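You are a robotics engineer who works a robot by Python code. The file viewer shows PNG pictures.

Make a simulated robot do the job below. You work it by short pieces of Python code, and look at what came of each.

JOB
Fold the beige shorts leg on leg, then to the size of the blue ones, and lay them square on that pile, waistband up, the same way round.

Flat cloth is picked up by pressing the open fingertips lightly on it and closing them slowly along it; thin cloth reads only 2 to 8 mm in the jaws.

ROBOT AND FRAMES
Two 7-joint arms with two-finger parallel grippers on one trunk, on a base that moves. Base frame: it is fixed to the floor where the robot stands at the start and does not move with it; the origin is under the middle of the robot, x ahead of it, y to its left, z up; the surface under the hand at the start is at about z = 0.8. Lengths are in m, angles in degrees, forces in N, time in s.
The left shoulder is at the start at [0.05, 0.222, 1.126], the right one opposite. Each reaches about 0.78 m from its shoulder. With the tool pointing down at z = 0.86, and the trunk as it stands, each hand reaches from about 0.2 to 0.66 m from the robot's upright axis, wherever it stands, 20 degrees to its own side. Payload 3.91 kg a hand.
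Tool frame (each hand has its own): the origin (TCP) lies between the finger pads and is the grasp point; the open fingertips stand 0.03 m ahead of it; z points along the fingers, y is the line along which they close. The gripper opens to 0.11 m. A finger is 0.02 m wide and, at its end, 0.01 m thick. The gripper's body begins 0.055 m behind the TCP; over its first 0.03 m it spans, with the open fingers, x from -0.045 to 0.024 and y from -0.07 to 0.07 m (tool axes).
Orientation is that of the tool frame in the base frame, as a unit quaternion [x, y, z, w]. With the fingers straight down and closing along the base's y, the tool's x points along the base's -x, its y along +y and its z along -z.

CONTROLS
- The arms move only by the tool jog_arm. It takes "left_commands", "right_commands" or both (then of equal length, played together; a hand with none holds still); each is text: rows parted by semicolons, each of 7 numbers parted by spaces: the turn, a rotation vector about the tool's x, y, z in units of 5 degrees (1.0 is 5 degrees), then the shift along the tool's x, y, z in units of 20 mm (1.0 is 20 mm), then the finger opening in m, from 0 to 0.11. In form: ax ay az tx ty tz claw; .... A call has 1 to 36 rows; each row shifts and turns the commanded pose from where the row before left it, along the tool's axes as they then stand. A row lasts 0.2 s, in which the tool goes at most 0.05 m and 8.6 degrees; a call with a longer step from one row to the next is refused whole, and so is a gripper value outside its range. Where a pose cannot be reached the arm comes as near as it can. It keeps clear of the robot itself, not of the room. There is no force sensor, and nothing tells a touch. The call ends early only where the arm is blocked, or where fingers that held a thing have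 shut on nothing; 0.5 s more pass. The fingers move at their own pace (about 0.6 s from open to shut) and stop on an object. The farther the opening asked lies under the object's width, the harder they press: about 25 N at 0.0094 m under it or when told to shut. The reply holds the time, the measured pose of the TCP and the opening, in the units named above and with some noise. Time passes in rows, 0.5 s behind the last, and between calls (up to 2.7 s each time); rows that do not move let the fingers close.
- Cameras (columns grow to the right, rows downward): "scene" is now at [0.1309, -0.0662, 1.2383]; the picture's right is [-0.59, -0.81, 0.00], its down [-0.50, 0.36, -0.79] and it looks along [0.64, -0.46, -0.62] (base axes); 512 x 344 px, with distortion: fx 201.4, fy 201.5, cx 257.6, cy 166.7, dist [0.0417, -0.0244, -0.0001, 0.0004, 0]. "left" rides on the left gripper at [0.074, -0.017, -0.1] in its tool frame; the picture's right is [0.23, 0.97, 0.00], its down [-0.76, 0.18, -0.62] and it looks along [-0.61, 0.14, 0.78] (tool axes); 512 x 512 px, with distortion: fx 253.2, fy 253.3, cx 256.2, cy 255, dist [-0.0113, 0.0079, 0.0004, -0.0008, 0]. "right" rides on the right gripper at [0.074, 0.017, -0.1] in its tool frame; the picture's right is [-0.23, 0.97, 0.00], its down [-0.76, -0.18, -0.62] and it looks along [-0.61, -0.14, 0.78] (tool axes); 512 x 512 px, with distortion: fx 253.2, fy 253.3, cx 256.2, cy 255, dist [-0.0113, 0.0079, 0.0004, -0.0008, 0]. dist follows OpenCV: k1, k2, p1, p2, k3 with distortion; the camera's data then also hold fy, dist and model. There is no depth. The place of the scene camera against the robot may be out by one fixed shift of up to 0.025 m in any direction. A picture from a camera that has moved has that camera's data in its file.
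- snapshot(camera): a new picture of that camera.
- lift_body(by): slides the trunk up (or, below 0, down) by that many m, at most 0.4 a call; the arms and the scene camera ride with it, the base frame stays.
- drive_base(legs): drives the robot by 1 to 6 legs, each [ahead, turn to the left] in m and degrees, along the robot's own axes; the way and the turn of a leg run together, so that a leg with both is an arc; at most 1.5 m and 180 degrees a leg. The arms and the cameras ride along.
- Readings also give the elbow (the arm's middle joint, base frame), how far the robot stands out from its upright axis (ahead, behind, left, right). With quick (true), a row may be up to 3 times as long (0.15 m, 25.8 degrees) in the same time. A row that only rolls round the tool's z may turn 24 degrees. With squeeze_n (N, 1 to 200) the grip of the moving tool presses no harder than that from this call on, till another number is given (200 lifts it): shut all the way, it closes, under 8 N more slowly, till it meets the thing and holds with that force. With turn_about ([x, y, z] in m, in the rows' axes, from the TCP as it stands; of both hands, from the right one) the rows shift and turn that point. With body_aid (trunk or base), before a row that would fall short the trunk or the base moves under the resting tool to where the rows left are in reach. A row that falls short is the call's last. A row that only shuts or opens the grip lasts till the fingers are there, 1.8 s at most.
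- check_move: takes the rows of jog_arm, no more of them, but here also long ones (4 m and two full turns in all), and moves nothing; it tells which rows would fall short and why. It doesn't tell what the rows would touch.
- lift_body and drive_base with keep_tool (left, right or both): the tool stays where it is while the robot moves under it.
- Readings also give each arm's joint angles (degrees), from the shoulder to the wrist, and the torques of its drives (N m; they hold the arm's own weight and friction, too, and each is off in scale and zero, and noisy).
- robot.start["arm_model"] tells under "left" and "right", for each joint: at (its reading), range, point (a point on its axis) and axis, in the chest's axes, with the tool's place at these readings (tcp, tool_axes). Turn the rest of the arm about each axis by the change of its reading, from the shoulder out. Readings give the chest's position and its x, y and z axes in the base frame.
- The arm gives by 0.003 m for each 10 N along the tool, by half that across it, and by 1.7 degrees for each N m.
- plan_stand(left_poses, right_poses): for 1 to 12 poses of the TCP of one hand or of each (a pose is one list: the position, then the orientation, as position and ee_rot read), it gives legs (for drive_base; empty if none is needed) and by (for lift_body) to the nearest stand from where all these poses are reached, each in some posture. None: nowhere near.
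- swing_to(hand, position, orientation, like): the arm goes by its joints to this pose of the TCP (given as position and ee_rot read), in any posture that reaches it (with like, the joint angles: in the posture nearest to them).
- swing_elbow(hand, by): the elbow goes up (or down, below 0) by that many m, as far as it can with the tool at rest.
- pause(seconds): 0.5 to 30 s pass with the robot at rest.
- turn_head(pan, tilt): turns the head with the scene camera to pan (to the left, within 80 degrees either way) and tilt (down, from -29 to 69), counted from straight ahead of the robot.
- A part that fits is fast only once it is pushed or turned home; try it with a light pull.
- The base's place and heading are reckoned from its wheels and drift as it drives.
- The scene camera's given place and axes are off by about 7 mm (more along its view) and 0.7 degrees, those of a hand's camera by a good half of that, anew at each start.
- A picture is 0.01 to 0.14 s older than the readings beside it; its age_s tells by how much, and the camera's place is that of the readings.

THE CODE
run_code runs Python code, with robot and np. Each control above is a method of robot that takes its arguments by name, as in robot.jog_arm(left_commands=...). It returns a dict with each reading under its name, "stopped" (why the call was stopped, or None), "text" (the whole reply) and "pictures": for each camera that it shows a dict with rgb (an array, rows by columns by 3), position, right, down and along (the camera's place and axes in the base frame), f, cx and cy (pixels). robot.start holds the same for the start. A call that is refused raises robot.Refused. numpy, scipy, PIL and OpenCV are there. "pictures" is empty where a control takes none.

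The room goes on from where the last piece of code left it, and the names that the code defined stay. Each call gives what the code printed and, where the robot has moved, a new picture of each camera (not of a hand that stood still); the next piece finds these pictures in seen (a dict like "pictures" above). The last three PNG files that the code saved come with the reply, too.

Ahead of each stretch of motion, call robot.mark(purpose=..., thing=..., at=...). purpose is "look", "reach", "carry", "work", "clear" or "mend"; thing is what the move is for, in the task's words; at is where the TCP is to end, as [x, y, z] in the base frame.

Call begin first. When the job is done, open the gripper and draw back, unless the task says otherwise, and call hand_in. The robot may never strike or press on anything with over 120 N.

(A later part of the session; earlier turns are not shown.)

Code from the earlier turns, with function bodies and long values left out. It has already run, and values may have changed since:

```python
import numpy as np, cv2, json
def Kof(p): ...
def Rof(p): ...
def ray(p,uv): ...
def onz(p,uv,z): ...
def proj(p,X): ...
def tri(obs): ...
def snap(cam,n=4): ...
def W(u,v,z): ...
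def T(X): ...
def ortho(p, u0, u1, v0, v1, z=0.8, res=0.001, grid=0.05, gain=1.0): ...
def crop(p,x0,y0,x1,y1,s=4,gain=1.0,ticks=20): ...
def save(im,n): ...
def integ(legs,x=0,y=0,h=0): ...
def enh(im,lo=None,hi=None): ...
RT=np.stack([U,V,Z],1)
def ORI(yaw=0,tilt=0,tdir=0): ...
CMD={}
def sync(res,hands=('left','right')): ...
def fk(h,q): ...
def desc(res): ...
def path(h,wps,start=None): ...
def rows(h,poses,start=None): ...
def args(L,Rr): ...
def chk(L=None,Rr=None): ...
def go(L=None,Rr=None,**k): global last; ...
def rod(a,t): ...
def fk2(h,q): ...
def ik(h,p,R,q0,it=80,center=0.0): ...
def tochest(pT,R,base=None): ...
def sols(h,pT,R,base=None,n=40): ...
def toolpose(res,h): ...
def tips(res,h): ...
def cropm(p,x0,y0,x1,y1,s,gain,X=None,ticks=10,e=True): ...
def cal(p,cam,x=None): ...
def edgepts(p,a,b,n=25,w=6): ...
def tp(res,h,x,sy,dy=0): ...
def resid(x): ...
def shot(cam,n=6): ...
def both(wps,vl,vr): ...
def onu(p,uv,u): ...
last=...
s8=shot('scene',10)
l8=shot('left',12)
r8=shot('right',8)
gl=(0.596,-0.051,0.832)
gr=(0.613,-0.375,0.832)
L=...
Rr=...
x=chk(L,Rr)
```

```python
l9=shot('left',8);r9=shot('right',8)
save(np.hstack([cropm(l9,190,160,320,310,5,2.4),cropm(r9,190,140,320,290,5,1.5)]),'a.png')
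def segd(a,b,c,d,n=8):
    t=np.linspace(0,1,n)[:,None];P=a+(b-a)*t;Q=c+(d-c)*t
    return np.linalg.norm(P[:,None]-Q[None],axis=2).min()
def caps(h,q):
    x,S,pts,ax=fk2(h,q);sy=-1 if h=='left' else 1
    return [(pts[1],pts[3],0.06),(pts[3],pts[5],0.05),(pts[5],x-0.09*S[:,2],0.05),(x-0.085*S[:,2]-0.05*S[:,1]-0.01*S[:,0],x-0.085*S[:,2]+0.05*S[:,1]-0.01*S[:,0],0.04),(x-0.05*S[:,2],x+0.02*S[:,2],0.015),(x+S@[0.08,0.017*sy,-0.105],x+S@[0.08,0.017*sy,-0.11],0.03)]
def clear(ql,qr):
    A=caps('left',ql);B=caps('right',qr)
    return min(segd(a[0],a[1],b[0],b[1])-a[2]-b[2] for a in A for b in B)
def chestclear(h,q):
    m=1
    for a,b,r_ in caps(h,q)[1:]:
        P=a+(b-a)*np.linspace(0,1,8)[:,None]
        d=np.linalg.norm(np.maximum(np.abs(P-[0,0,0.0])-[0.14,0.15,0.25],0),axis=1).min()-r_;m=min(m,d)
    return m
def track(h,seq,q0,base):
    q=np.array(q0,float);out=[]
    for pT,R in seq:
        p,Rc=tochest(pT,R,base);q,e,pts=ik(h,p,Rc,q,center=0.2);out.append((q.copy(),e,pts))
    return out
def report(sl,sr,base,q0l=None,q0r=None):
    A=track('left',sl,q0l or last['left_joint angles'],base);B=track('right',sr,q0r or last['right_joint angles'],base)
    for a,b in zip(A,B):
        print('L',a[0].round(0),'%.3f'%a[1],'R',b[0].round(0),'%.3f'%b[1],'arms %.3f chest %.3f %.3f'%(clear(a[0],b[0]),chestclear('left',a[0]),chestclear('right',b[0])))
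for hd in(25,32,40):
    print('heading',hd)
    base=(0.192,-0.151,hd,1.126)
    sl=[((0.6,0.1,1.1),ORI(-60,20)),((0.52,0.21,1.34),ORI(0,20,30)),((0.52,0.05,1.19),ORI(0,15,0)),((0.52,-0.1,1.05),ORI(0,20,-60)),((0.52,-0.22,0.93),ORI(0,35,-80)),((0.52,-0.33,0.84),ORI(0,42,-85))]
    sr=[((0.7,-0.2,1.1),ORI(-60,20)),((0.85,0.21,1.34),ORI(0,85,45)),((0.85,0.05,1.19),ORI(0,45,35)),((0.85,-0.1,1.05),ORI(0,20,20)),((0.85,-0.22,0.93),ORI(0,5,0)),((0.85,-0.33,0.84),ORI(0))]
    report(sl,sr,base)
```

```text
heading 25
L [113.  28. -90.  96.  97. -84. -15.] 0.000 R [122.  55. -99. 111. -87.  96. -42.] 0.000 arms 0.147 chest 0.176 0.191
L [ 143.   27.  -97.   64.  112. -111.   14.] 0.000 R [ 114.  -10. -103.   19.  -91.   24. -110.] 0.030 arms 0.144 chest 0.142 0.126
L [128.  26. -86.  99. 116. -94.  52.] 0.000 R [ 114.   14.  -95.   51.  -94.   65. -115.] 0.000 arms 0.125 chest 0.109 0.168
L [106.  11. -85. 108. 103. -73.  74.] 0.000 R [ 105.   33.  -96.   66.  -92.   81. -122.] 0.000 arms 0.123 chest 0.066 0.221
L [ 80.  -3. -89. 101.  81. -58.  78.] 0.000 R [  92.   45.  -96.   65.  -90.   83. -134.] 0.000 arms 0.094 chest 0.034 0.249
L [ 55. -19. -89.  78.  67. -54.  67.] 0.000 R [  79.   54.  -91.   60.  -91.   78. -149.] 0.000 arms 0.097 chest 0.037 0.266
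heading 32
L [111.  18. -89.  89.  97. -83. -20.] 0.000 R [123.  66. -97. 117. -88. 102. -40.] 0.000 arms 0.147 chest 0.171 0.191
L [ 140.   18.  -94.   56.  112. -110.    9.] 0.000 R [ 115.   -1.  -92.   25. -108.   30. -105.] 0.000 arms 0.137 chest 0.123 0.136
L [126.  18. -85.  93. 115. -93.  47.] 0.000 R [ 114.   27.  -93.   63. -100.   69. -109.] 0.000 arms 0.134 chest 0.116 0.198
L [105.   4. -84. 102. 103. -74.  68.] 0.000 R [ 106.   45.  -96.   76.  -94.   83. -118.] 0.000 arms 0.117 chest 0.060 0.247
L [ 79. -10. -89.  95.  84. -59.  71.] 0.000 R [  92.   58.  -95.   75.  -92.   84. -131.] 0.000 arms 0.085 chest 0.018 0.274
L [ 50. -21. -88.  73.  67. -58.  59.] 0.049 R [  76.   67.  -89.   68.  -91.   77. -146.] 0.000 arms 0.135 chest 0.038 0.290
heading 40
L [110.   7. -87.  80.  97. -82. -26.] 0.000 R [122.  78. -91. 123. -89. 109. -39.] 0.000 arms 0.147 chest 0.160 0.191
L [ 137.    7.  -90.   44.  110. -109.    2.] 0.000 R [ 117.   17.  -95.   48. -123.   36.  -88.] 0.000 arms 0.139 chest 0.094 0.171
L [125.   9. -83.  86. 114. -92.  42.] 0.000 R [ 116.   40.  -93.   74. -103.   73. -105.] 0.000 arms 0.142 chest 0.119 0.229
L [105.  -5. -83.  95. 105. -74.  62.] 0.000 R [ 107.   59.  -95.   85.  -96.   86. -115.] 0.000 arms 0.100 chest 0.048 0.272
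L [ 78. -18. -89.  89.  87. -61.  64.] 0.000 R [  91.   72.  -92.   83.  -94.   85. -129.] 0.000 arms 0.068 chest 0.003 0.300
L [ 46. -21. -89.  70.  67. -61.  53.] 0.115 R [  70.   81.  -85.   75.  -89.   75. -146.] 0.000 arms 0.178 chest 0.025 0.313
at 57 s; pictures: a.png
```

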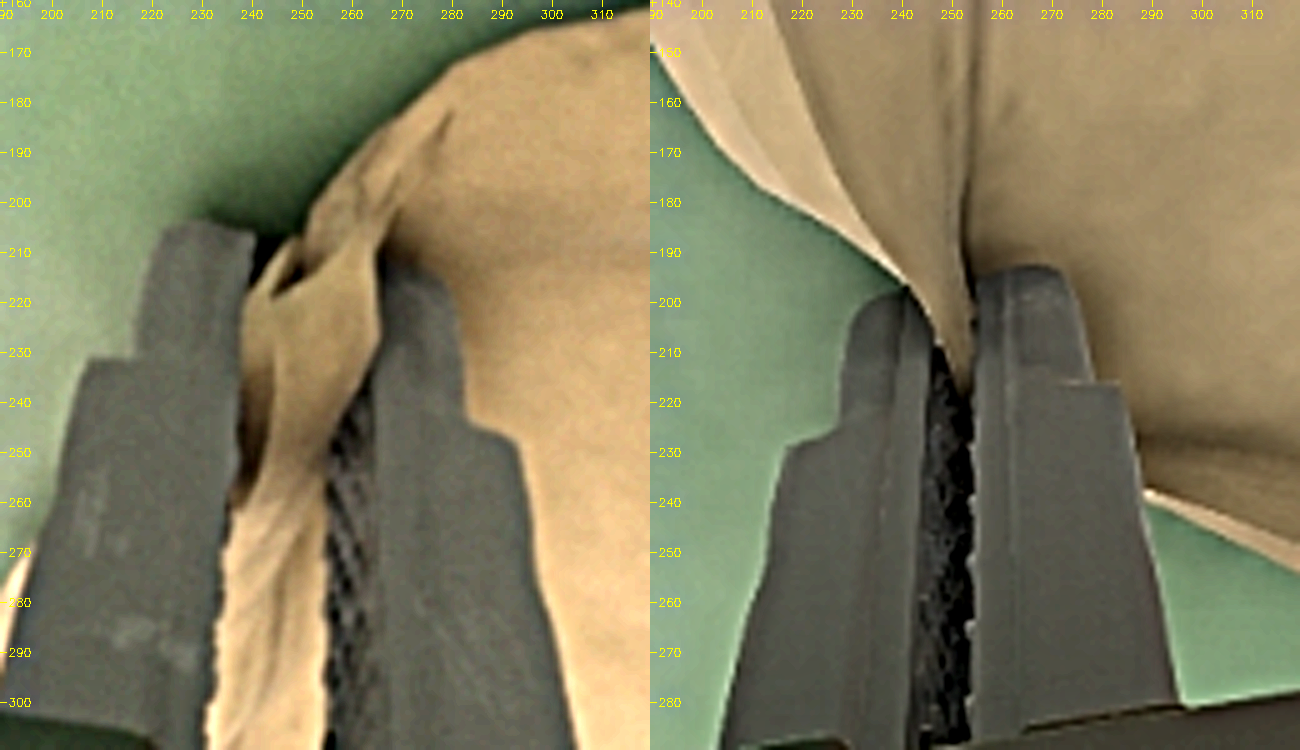

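```python
AX=np.array([0.192,-0.151])
def unrot(pT,hd):
    a=np.radians(-hd);d=np.array(pT[:2])-AX
    return (AX[0]+d[0]*np.cos(a)-d[1]*np.sin(a),AX[1]+d[0]*np.sin(a)+d[1]*np.cos(a),pT[2])
HD=42
pl=unrot((0.505,0.25,1.345),HD);pr=unrot((0.84,0.25,1.345),HD);print(pl,pr)
def pair(c,z,ang,w=0.335):
    a=np.radians(ang);d=np.array([np.sin(a),-np.cos(a)])*w/2
    return (c[0]-d[0],c[1]-d[1],z),(c[0]+d[0],c[1]+d[1],z)
a1=pair((0.615,-0.213),0.885,3,0.33);a2=pair((0.70,-0.20),1.06,15);a3=pair((0.78,-0.175),1.23,33)
L=path('left',[(4,a1[0],ORI(-88),0),(11,a2[0],ORI(-75,8),0),(18,a3[0],ORI(-57,25),0),(26,pl,ORI(-HD,45,0),0)])
Rr=path('right',[(4,a1[1],ORI(-84),0),(11,a2[1],ORI(-75,18),0),(18,a3[1],ORI(-57,48,3),0),(26,pr,ORI(-HD,78,6),0)])
print([round(float(np.linalg.norm(a[0]-b[0])),3) for a,b in zip(L,Rr)])
x=chk(L,Rr)
if 'every row' in x['text']:
    robot.mark(purpose="work",thing="beige shorts (hang them by the waist)",at=W(*pr).tolist())
    go(L,Rr)
    last=robot.turn_head(pan=0,tilt=22)
```

```text
(np.float64(0.6929257035243266), np.float64(-0.062436804773887467), 1.345) (np.float64(0.9418792200592536), np.float64(-0.28659555790410496), 1.345)
[0.325, 0.327, 0.329, 0.33, 0.331, 0.331, 0.332, 0.333, 0.333, 0.334, 0.335, 0.335, 0.334, 0.333, 0.333, 0.333, 0.333, 0.335, 0.336, 0.337, 0.336, 0.336, 0.336, 0.335, 0.335, 0.335]
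left rows 26 max step 0.029 m 4.2 deg
right rows 26 max step 0.035 m 5.5 deg
every row is in reach
left rows 26 max step 0.029 m 4.2 deg
right rows 26 max step 0.035 m 5.5 deg
left err [ 0.0008 -0.0009  0.    ] ang 0.21 tq [10.81, 1.44, 5.24, -3.95, -0.68, -0.67, 0.01]
right err [-0.0018  0.0022  0.0007] ang 0.64 tq [12.5, 6.16, 2.35, -3.17, -0.87, -1.11, -0.1]
left T=[ 0.6937 -0.0633  1.345 ] z=[ 0.71 -0.   -0.7 ] y=[0.47 0.74 0.47] w=0.0106 q=[139.6, 20.3, -92.4, 73.6, 94.3, -90.4, 11.2] el=[0.43 0.16 1.34]
right T=[ 0.9401 -0.2844  1.3457] z=[ 0.97  0.11 -0.21] y=[0.08 0.68 0.73] w=0.0030 q=[116.6, 6.5, -88.8, 27.0, -105.8, 40.5, -109.1] el=[ 0.51 -0.39  1.26]
t=62.4 stopped=None chest=[ 0.193 -0.151  1.126] head=0.3
at 64 s; pictures: scene, right, left
```

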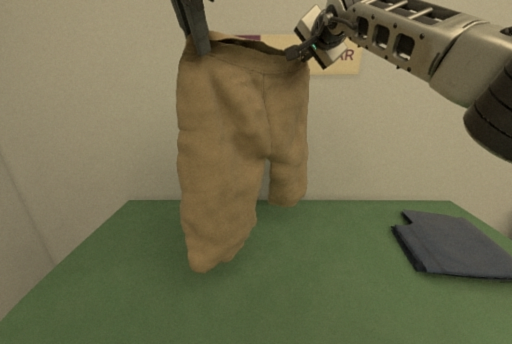

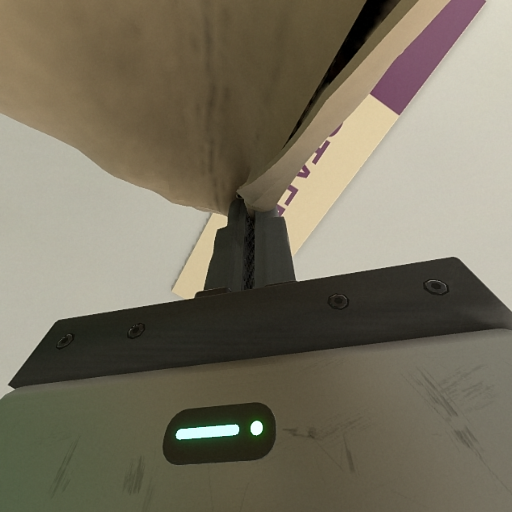

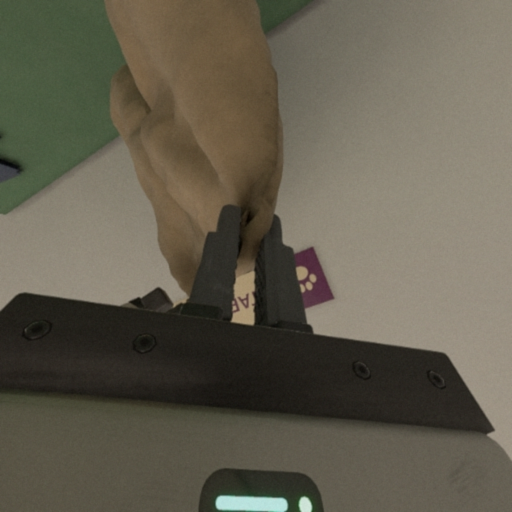

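```python
s10=shot('scene',8)
save(cropm(s10,150,10,350,290,4,1.8,ticks=20),'a.png')
def onplane(p,uv,P,n):
    d=T(ray(p,uv));o=T(p['position']);P=np.array(P);n=np.array(n);return o+d*(((P-o)@n)/(d@n))[:,None]
n_=[np.sin(np.radians(42)),np.cos(np.radians(42)),0]
print(onplane(s10,[(197,272),(240,250),(272,206),(300,203),(269,160),(205,55),(305,62)],(0.715,-0.063,1.32),n_).round(3))
```

```text
[[ 0.668 -0.021  0.888]
 [ 0.764 -0.107  0.851]
 [ 0.868 -0.2    0.921]
 [ 1.001 -0.32   0.843]
 [ 0.853 -0.187  1.077]
 [ 0.722 -0.07   1.311]
 [ 0.964 -0.288  1.319]]
at 67 s; pictures: a.png
```

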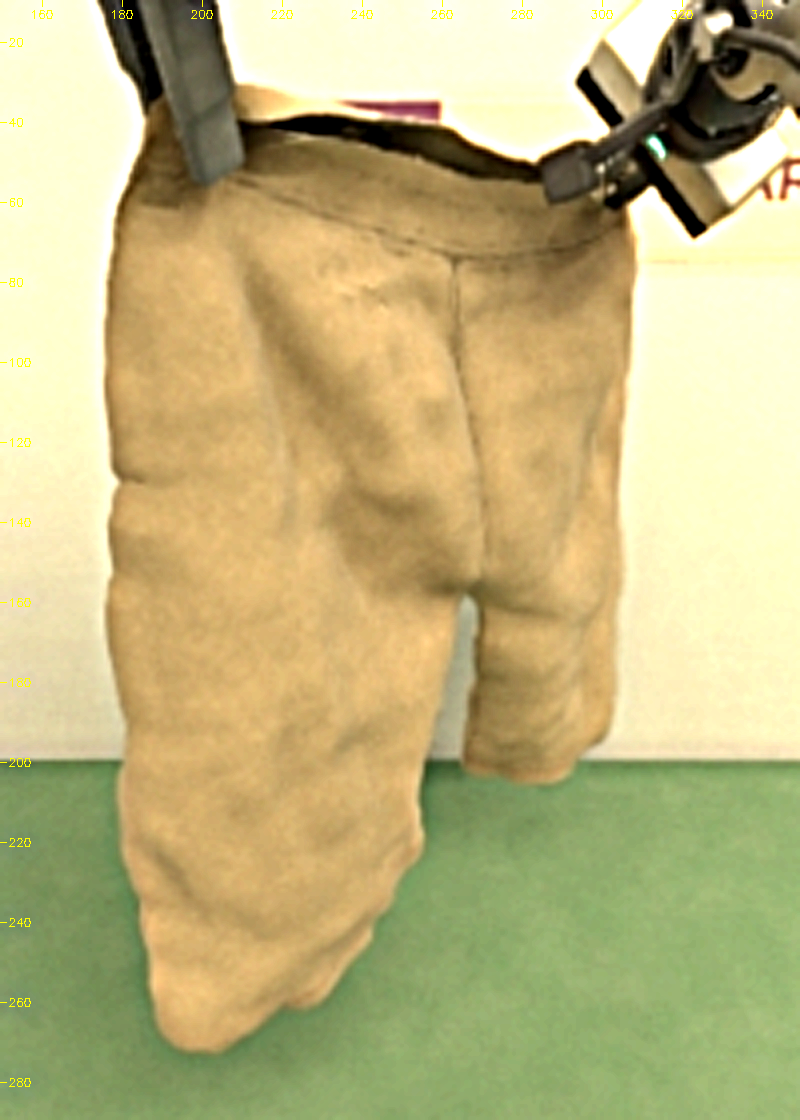

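```python
robot.mark(purpose="work",thing="beige shorts (lay flat crosswise)",at=W(0.84,0.25,1.345).tolist())
last=robot.drive_base(legs=[[0,42]]);desc(last);sync(last)
for h in CMD: CMD[h]=(CMD[h][0],CMD[h][1],0.0)
def wp(n,pin,R,c=0.0,off=0.02):
    return (n,tuple(np.array(pin)-off*(RT.T@R[:,2])),R,c)
un,uf=0.506,0.844
L=path('left',[wp(6,(un+0.005,0.275,1.25),ORI(0,35,35)),wp(13,(un,0.14,1.15),ORI(0,20,10)),wp(20,(un,-0.01,1.05),ORI(0,15,-30))])
Rr=path('right',[wp(6,(uf+0.005,0.275,1.25),ORI(0,70,48)),wp(13,(uf,0.14,1.15),ORI(0,52,42)),wp(20,(uf,-0.01,1.05),ORI(0,42,32))])
x=chk(L,Rr)
```

```text
left T=[0.5071 0.2492 1.3453] z=[ 0.53  0.47 -0.7 ] y=[-0.14  0.87  0.47] w=0.0087 q=[140.6, 20.3, -94.0, 73.6, 95.5, -89.3, 11.2] el=[0.16 0.23 1.35]
right T=[0.8381 0.2497 1.3458] z=[ 0.65  0.73 -0.21] y=[-0.4   0.56  0.73] w=0.0030 q=[116.5, 6.1, -88.6, 26.2, -105.6, 40.5, -109.7] el=[ 0.58 -0.11  1.26]
t=69.7 stopped=None chest=[ 0.192 -0.151  1.126] head=41.8
left rows 20 max step 0.034 m 2.9 deg
right rows 20 max step 0.033 m 3.1 deg
every row is in reach
at 70 s; pictures: scene, right, left
```

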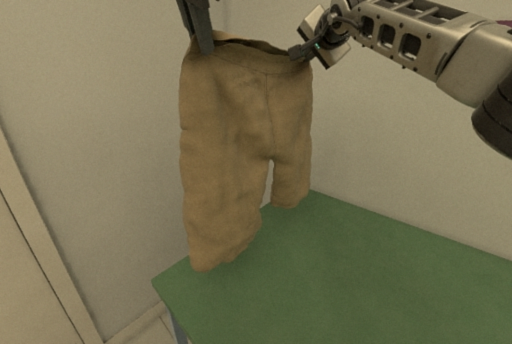

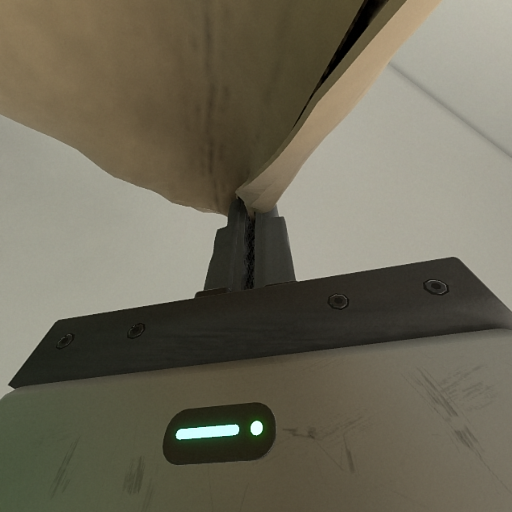

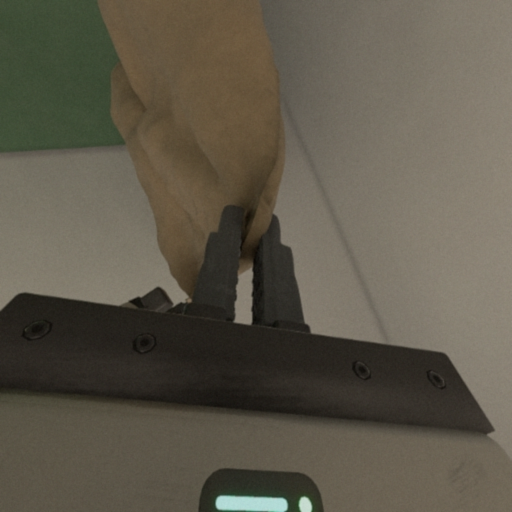

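```python
robot.mark(purpose="work",thing="beige shorts (lay flat crosswise)",at=Rr[-1][0].tolist())
go(L,Rr)
last=robot.turn_head(pan=-8,tilt=45)
```

```text
left rows 20 max step 0.034 m 2.9 deg
right rows 20 max step 0.033 m 3.1 deg
left err [0.0012 0.0004 0.0009] ang 0.66 tq [8.42, 2.42, 6.14, -2.3, 0.81, -0.21, -0.06]
right err [-0.0002  0.0011  0.0008] ang 0.42 tq [9.51, -1.78, 7.97, -3.38, -1.06, -0.29, -0.03]
left T=[ 0.5027 -0.007   1.0702] z=[ 0.23 -0.12 -0.96] y=[ 0.01  0.99 -0.12] w=0.0087 q=[119.9, 6.2, -93.4, 102.0, 112.7, -70.5, 53.0] el=[0.27 0.23 1.27]
right T=[ 0.8324 -0.016   1.0657] z=[ 0.57  0.36 -0.74] y=[-0.12  0.93  0.35] w=0.0030 q=[112.0, 60.1, -103.5, 100.0, -111.8, 66.8, -93.5] el=[ 0.66 -0.36  1.18]
t=74.4 stopped=None chest=[ 0.193 -0.151  1.126] head=41.8
at 76 s; pictures: scene, right, left
```

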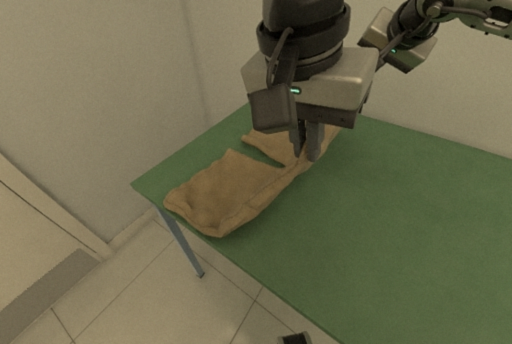

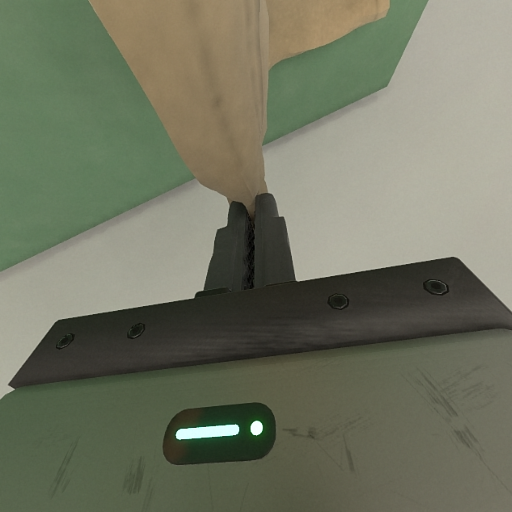

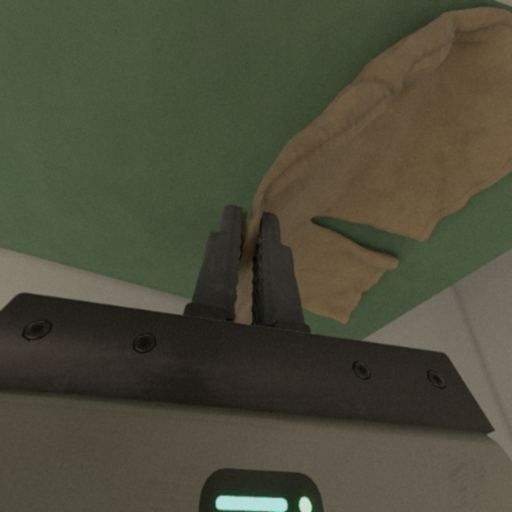

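```python
s11=shot('scene',8);l11=shot('left',8);r11=shot('right',4)
save(np.hstack([enh(ortho(p,0.35,1.05,-0.05,0.4,0.81,0.001,0.05,g)) for p,g in((s11,1.7),(l11,2.0),(r11,1.3))]),'a.png')
robot.mark(purpose="work",thing="beige shorts (lay flat crosswise)",at=CMD['right'][0].tolist())
last=robot.drive_base(legs=[[0,-32]],keep_tool='both');desc(last)
```

```text
left T=[ 0.5036 -0.0081  1.0697] z=[ 0.23 -0.13 -0.96] y=[ 0.02  0.99 -0.13] w=0.0049 q=[127.8, 41.1, -100.7, 128.3, 110.3, -74.0, 75.1] el=[0.36 0.29 1.27]
right T=[ 0.8333 -0.0195  1.0663] z=[ 0.57  0.35 -0.74] y=[-0.11  0.93  0.36] w=0.0030 q=[102.3, 7.1, -95.4, 58.8, -100.5, 56.9, -112.4] el=[ 0.57 -0.33  1.19]
t=80.9 stopped=None chest=[ 0.193 -0.151  1.126] head=9.6
at 81 s; pictures: scene, right, left, a.png
```

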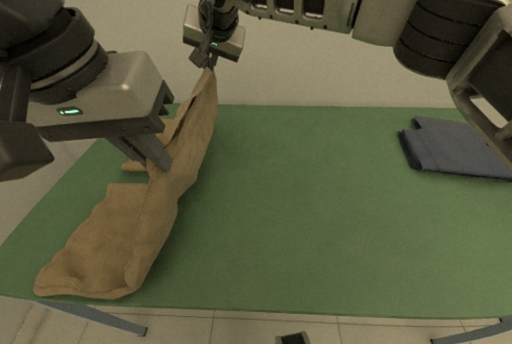

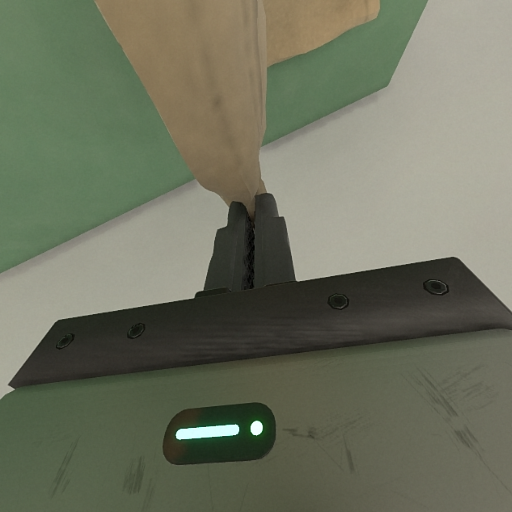

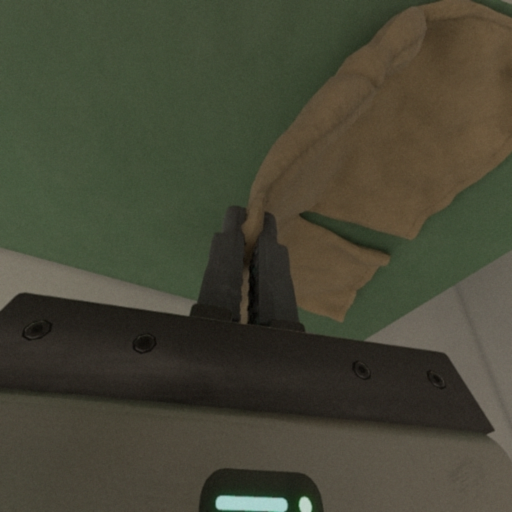

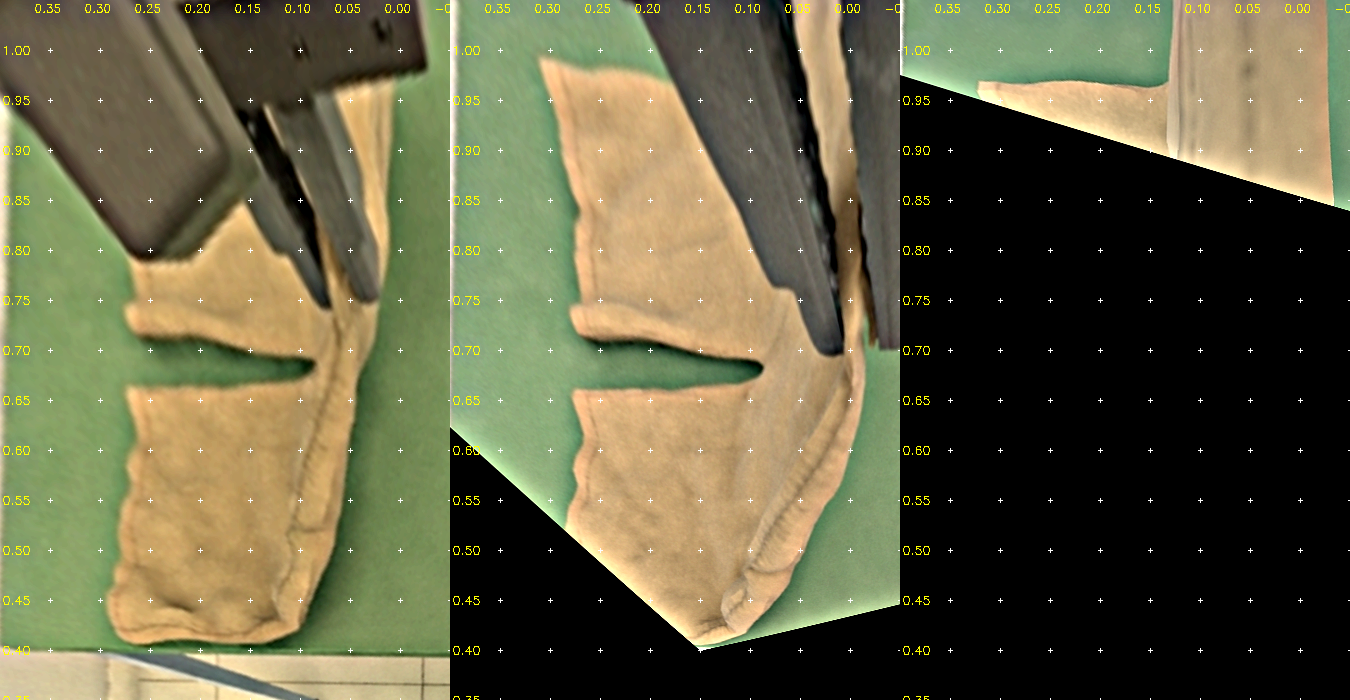

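```python
sync(last)
un,uf=0.515,0.85
L=path('left',[wp(8,(un-0.003,-0.15,0.955),ORI(0,22,-65)),wp(15,(un,-0.28,0.87),ORI(0,32,-85)),wp(22,(un,-0.365,0.818),ORI(0,36,-90))])
Rr=path('right',[wp(8,(uf-0.003,-0.15,0.955),ORI(0,25,15)),wp(15,(uf,-0.28,0.87),ORI(0,12,0)),wp(22,(uf,-0.365,0.818),ORI(0,8,0))])
x=chk(L,Rr)
base=(0.193,-0.151,9.6,1.126)
report([(T(p),R) for p,R,c in L[3::6]],[(T(p),R) for p,R,c in Rr[3::6]],base)
if 'every row' in x['text']:
    robot.mark(purpose="work",thing="beige shorts (lay flat crosswise)",at=Rr[-1][0].tolist())
    go(L,Rr)
```

```text
left rows 22 max step 0.028 m 2.2 deg
right rows 22 max step 0.027 m 3.2 deg
every row is in reach
L [111.  34. -90. 128. 100. -75.  85.] 0.000 R [ 100.   12.  -95.   62. -100.   63. -116.] 0.000 arms 0.132 chest 0.055 0.182
L [ 90.  15. -91. 118.  80. -66.  95.] 0.000 R [  93.   23.  -96.   63.  -98.   71. -128.] 0.000 arms 0.123 chest 0.050 0.205
L [ 70.   0. -89. 100.  68. -61.  89.] 0.000 R [  86.   29.  -95.   55.  -95.   73. -143.] 0.000 arms 0.098 chest 0.049 0.219
L [ 58. -11. -87.  83.  63. -59.  81.] 0.000 R [  81.   34.  -93.   48.  -94.   72. -154.] 0.000 arms 0.089 chest 0.053 0.225
left rows 22 max step 0.028 m 2.2 deg
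right rows 22 max step 0.027 m 3.2 deg
left err [0.0005 0.0003 0.0011] ang 0.15 tq [8.02, -2.65, 5.98, -0.44, 0.22, 0.49, 0.01]
right err [-0.0003  0.0003  0.0006] ang 0.20 tq [12.12, 1.68, 4.31, -1.01, -0.24, -0.07, 0.0]
left T=[ 0.5155 -0.353   0.8353] z=[ 0.   -0.59 -0.81] y=[-0.    0.81 -0.59] w=0.0049 q=[83.7, -15.1, -110.8, 83.0, 85.5, -34.4, 90.6] el=[0.5  0.03 1.09]
right T=[ 0.8469 -0.3647  0.8384] z=[ 0.14  0.   -0.99] y=[0. 1. 0.] w=0.0030 q=[84.1, 33.5, -101.2, 48.7, -87.7, 68.5, -154.2] el=[ 0.56 -0.46  1.09]
t=86.8 stopped=None chest=[ 0.192 -0.151  1.125] head=9.6
at 87 s; pictures: scene, right, left
```

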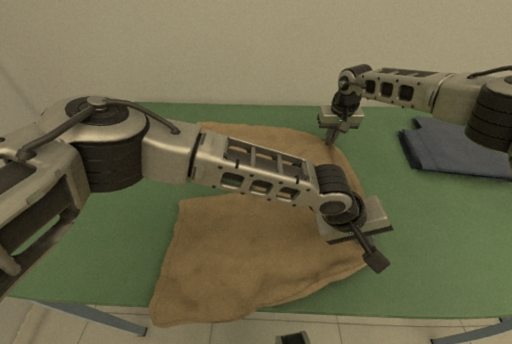

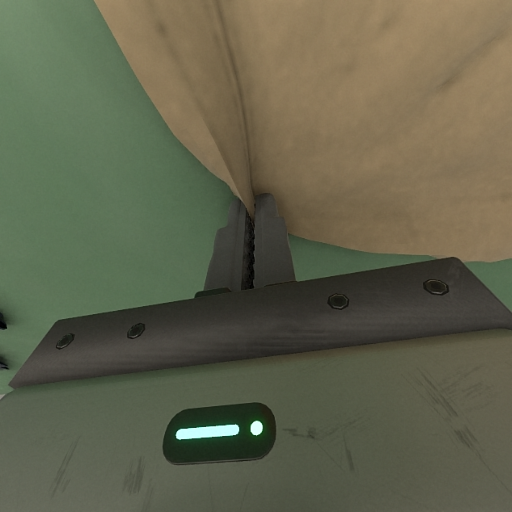

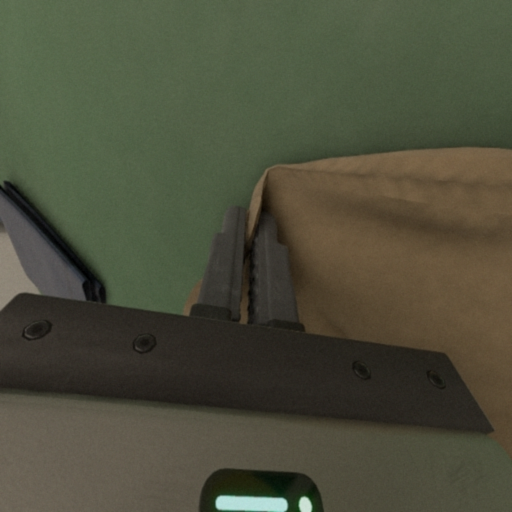

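```python
s12=shot('scene',10)
save(enh(ortho(s12,0.33,1.05,-0.5,0.25,0.806,0.0007,0.05,1.7)),'a.png')
```

```text
at 87 s; pictures: a.png
```

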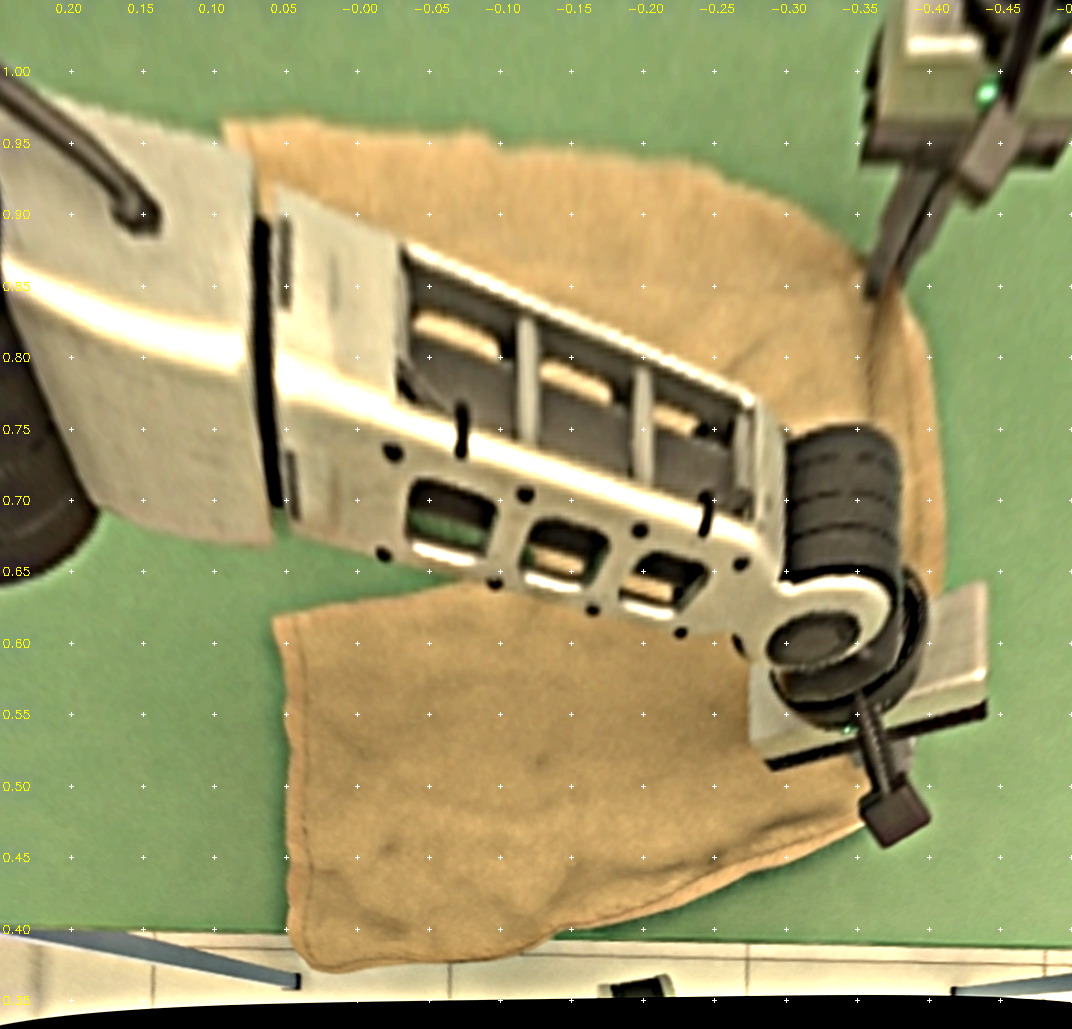

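```python
pl=T(CMD['left'][0]);pr=T(CMD['right'][0])
L=path('left',[(3,pl+[0,0,0.007],ORI(0,36,-90),0.03),(7,pl+[0,0.04,0.08],ORI(-10,32,-90),0.045),(14,(0.50,-0.1,0.96),ORI(-50,20,-90),0.06),(21,(0.45,0.05,0.96),ORI(-90,15,-90),0.06)])
Rr=path('right',[(3,pr+[0,0,0.004],ORI(0,8,0),0.035),(7,pr+[-0.01,0,0.07],ORI(-5,6,0),0.045),(14,(0.70,-0.41,0.95),ORI(-48,3,0),0.06),(21,(0.52,-0.41,0.96),ORI(-90),0.06)])
x=chk(L,Rr)
report([(T(p),R) for p,R,c in L[2::6]],[(T(p),R) for p,R,c in Rr[2::6]],base)
if 'every row' in x['text']:
    robot.mark(purpose="reach",thing="beige shorts (near waist and hem corners)",at=L[-1][0].tolist())
    go(L,Rr)
    last=robot.turn_head(pan=-10,tilt=52)
```

```text
left rows 21 max step 0.037 m 7.6 deg
right rows 21 max step 0.034 m 8.0 deg
every row is in reach
L [ 65. -11. -92.  84.  69. -54.  85.] 0.000 R [  81.   34.  -94.   49.  -93.   72. -154.] 0.000 arms 0.086 chest 0.053 0.226
L [ 79.   1. -86. 102.  81. -67.  71.] 0.000 R [  91.   42.  -94.   64.  -91.   83. -135.] 0.000 arms 0.114 chest 0.058 0.245
L [ 87.  35. -84. 126.  94. -76.  24.] 0.000 R [ 95.  68. -93. 105. -90.  89. -79.] 0.000 arms 0.241 chest 0.094 0.257
L [ 87.  63. -83. 138.  99. -81. -24.] 0.000 R [ 89.  88. -83. 138. -85.  94. -30.] 0.000 arms 0.324 chest 0.063 0.144
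left rows 21 max step 0.037 m 7.6 deg
right rows 21 max step 0.034 m 8.0 deg
left err [-0.0001  0.0002 -0.0001] ang 0.21 tq [6.67, -2.15, 5.4, -2.25, 0.32, 0.11, 0.02]
right err [ 0.0001  0.0006 -0.0001] ang 0.22 tq [3.82, -2.52, 5.74, -0.5, 0.12, 0.02, -0.05]
left T=[0.4499 0.0502 0.9599] z=[-0.   -0.26 -0.97] y=[ 1. -0. -0.] w=0.0581 q=[104.7, 61.9, -101.7, 138.0, 102.1, -72.4, -25.9] el=[0.31 0.35 1.16]
right T=[ 0.5201 -0.4094  0.9599] z=[-0.  0. -1.] y=[ 1. -0. -0.] w=0.0604 q=[104.0, 87.9, -98.3, 138.2, -85.4, 93.3, -29.8] el=[ 0.36 -0.65  1.13]
t=91.6 stopped=None chest=[ 0.192 -0.151  1.127] head=9.6
at 93 s; pictures: scene, right, left
```

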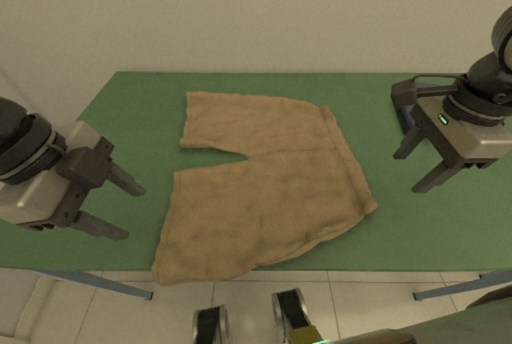

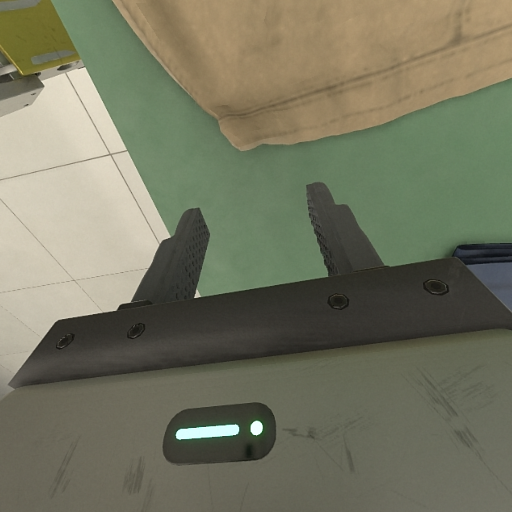

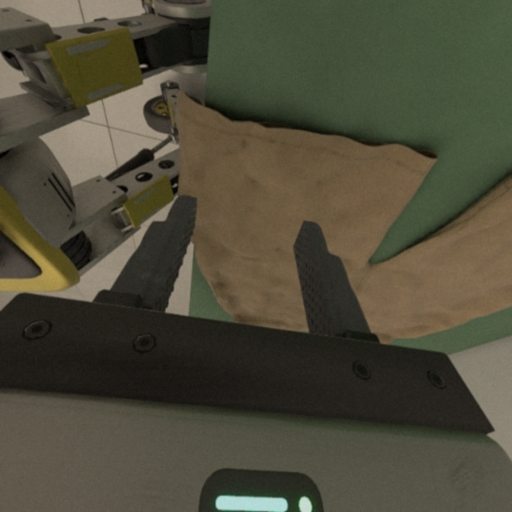

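```python
s13=shot('scene',14);l13=shot('left',12);r13=shot('right',8)
save(enh(ortho(s13,0.33,1.02,-0.48,0.2,0.806,0.00065,0.05,1.7)),'a.png')
save(np.hstack([enh(ortho(l13,0.33,0.68,-0.2,0.12,0.808,0.0005,0.05,2.1)),enh(ortho(r13,0.38,0.73,-0.47,-0.2,0.808,0.0005,0.05,1.3))]),'b.png')
save(np.hstack([cropm(l13,150,70,290,210,5,2.2),cropm(r13,170,60,310,200,5,1.3)]),'c.png')
```

```text
at 93 s; pictures: a.png, b.png, c.png
```

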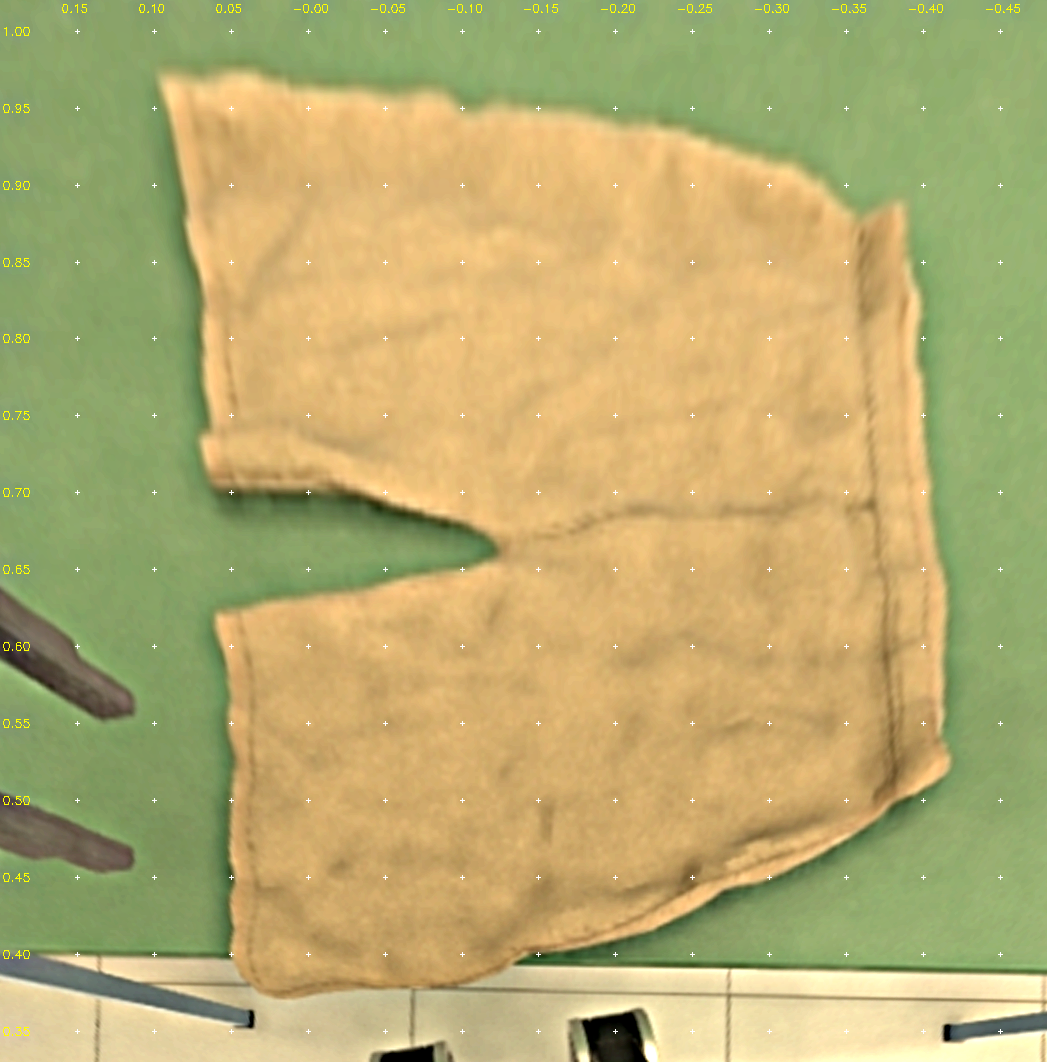

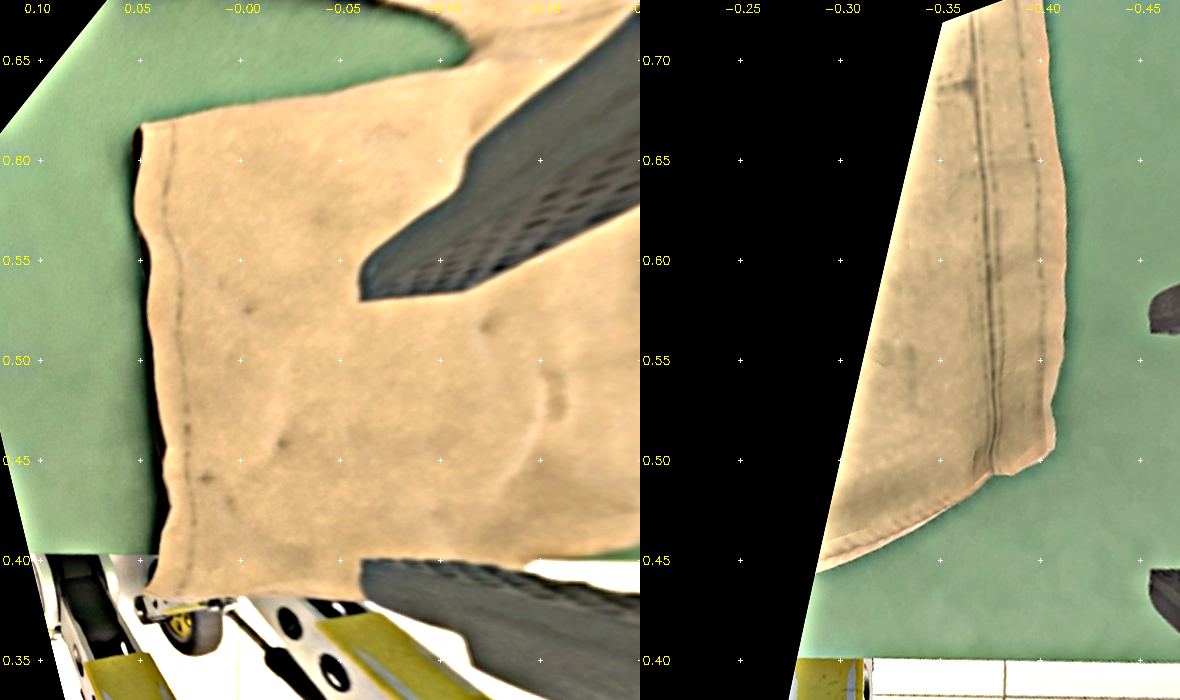

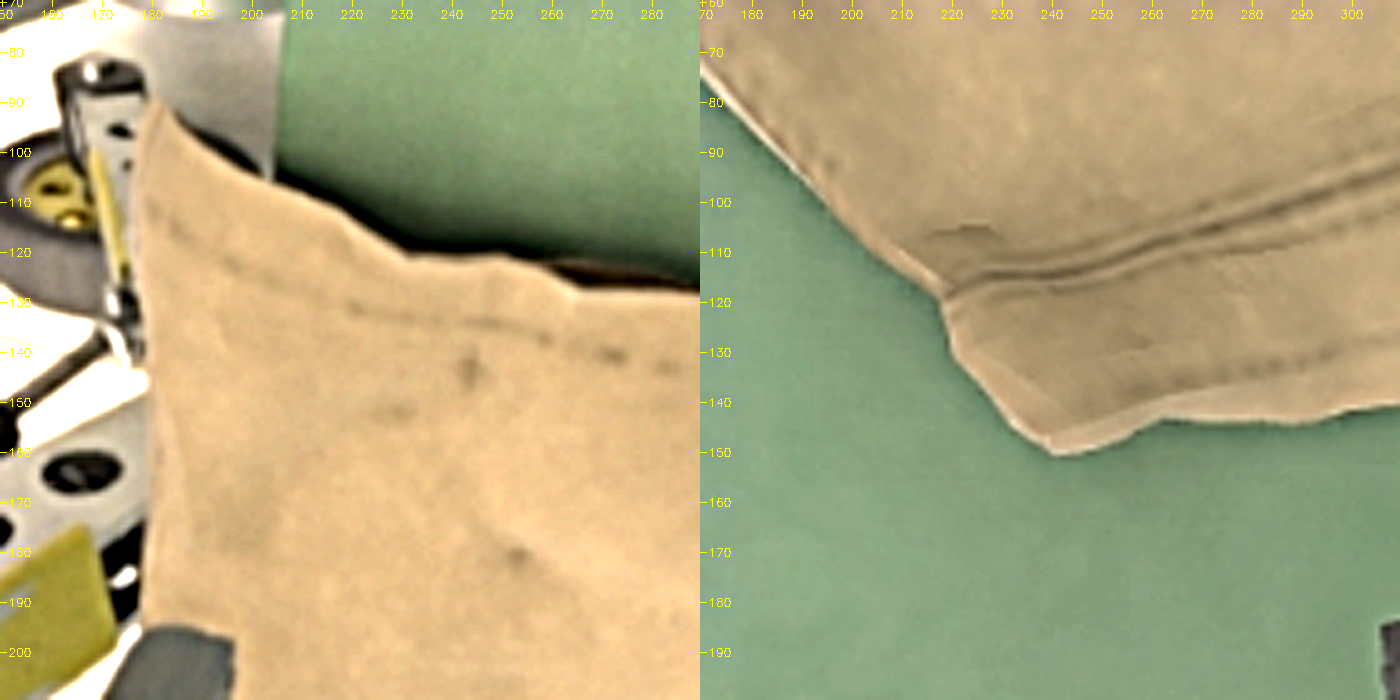

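```python
save(np.hstack([cropm(s13,140,240,220,300,8,1.7),cropm(s13,330,180,400,240,8,1.7)]),'a.png')
save(cropm(s13,170,80,350,180,8,1.7),'b.png')
Z1=0.832
L=path('left',[(5,(0.40,0.026,0.875),ORI(-90,5,-140),0.062),(9,(0.40,0.025,Z1+0.001),ORI(-90,4,180),0.062),(14,(0.44,0.025,Z1),ORI(-90,1,180),0.062),(21,(0.445,0.025,Z1-0.001),ORI(-90),0.0),(23,(0.445,0.025,Z1-0.001),ORI(-90),0.0)])
gr=(0.513,-0.388,0.831)
Rr=path('right',[(7,(gr[0],gr[1],0.875),ORI(-90),0.06),(13,gr,ORI(-90),0.06),(14,gr,ORI(-90),0.06),(21,gr,ORI(-90),0.0),(23,gr,ORI(-90),0.0)])
x=chk(L,Rr)
report([(T(p),R) for p,R,c in L[2::6]],[(T(p),R) for p,R,c in Rr[2::6]],base)
```

```text
left rows 23 max step 0.027 m 3.4 deg
right rows 23 max step 0.017 m 0.0 deg
every row is in reach
L [ 85.  56. -92. 142.  88. -81. -12.] 0.010 R [ 87.  87. -87. 139. -91.  90. -28.] 0.000 arms 0.299 chest 0.035 0.136
L [  73.   46. -101.  140.   69.  -85.   -4.] 0.000 R [  67.   82.  -86.  138. -107.   80.  -23.] 0.000 arms 0.265 chest 0.009 0.123
L [ 74.  45. -99. 134.  68. -84.  -8.] 0.000 R [  58.   80.  -83.  136. -111.   77.  -23.] 0.000 arms 0.256 chest 0.044 0.123
L [ 73.  45. -98. 134.  67. -84.  -8.] 0.000 R [  55.   80.  -79.  136. -111.   78.  -23.] 0.000 arms 0.256 chest 0.047 0.123
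at 93 s; pictures: scene, a.png, b.png
```

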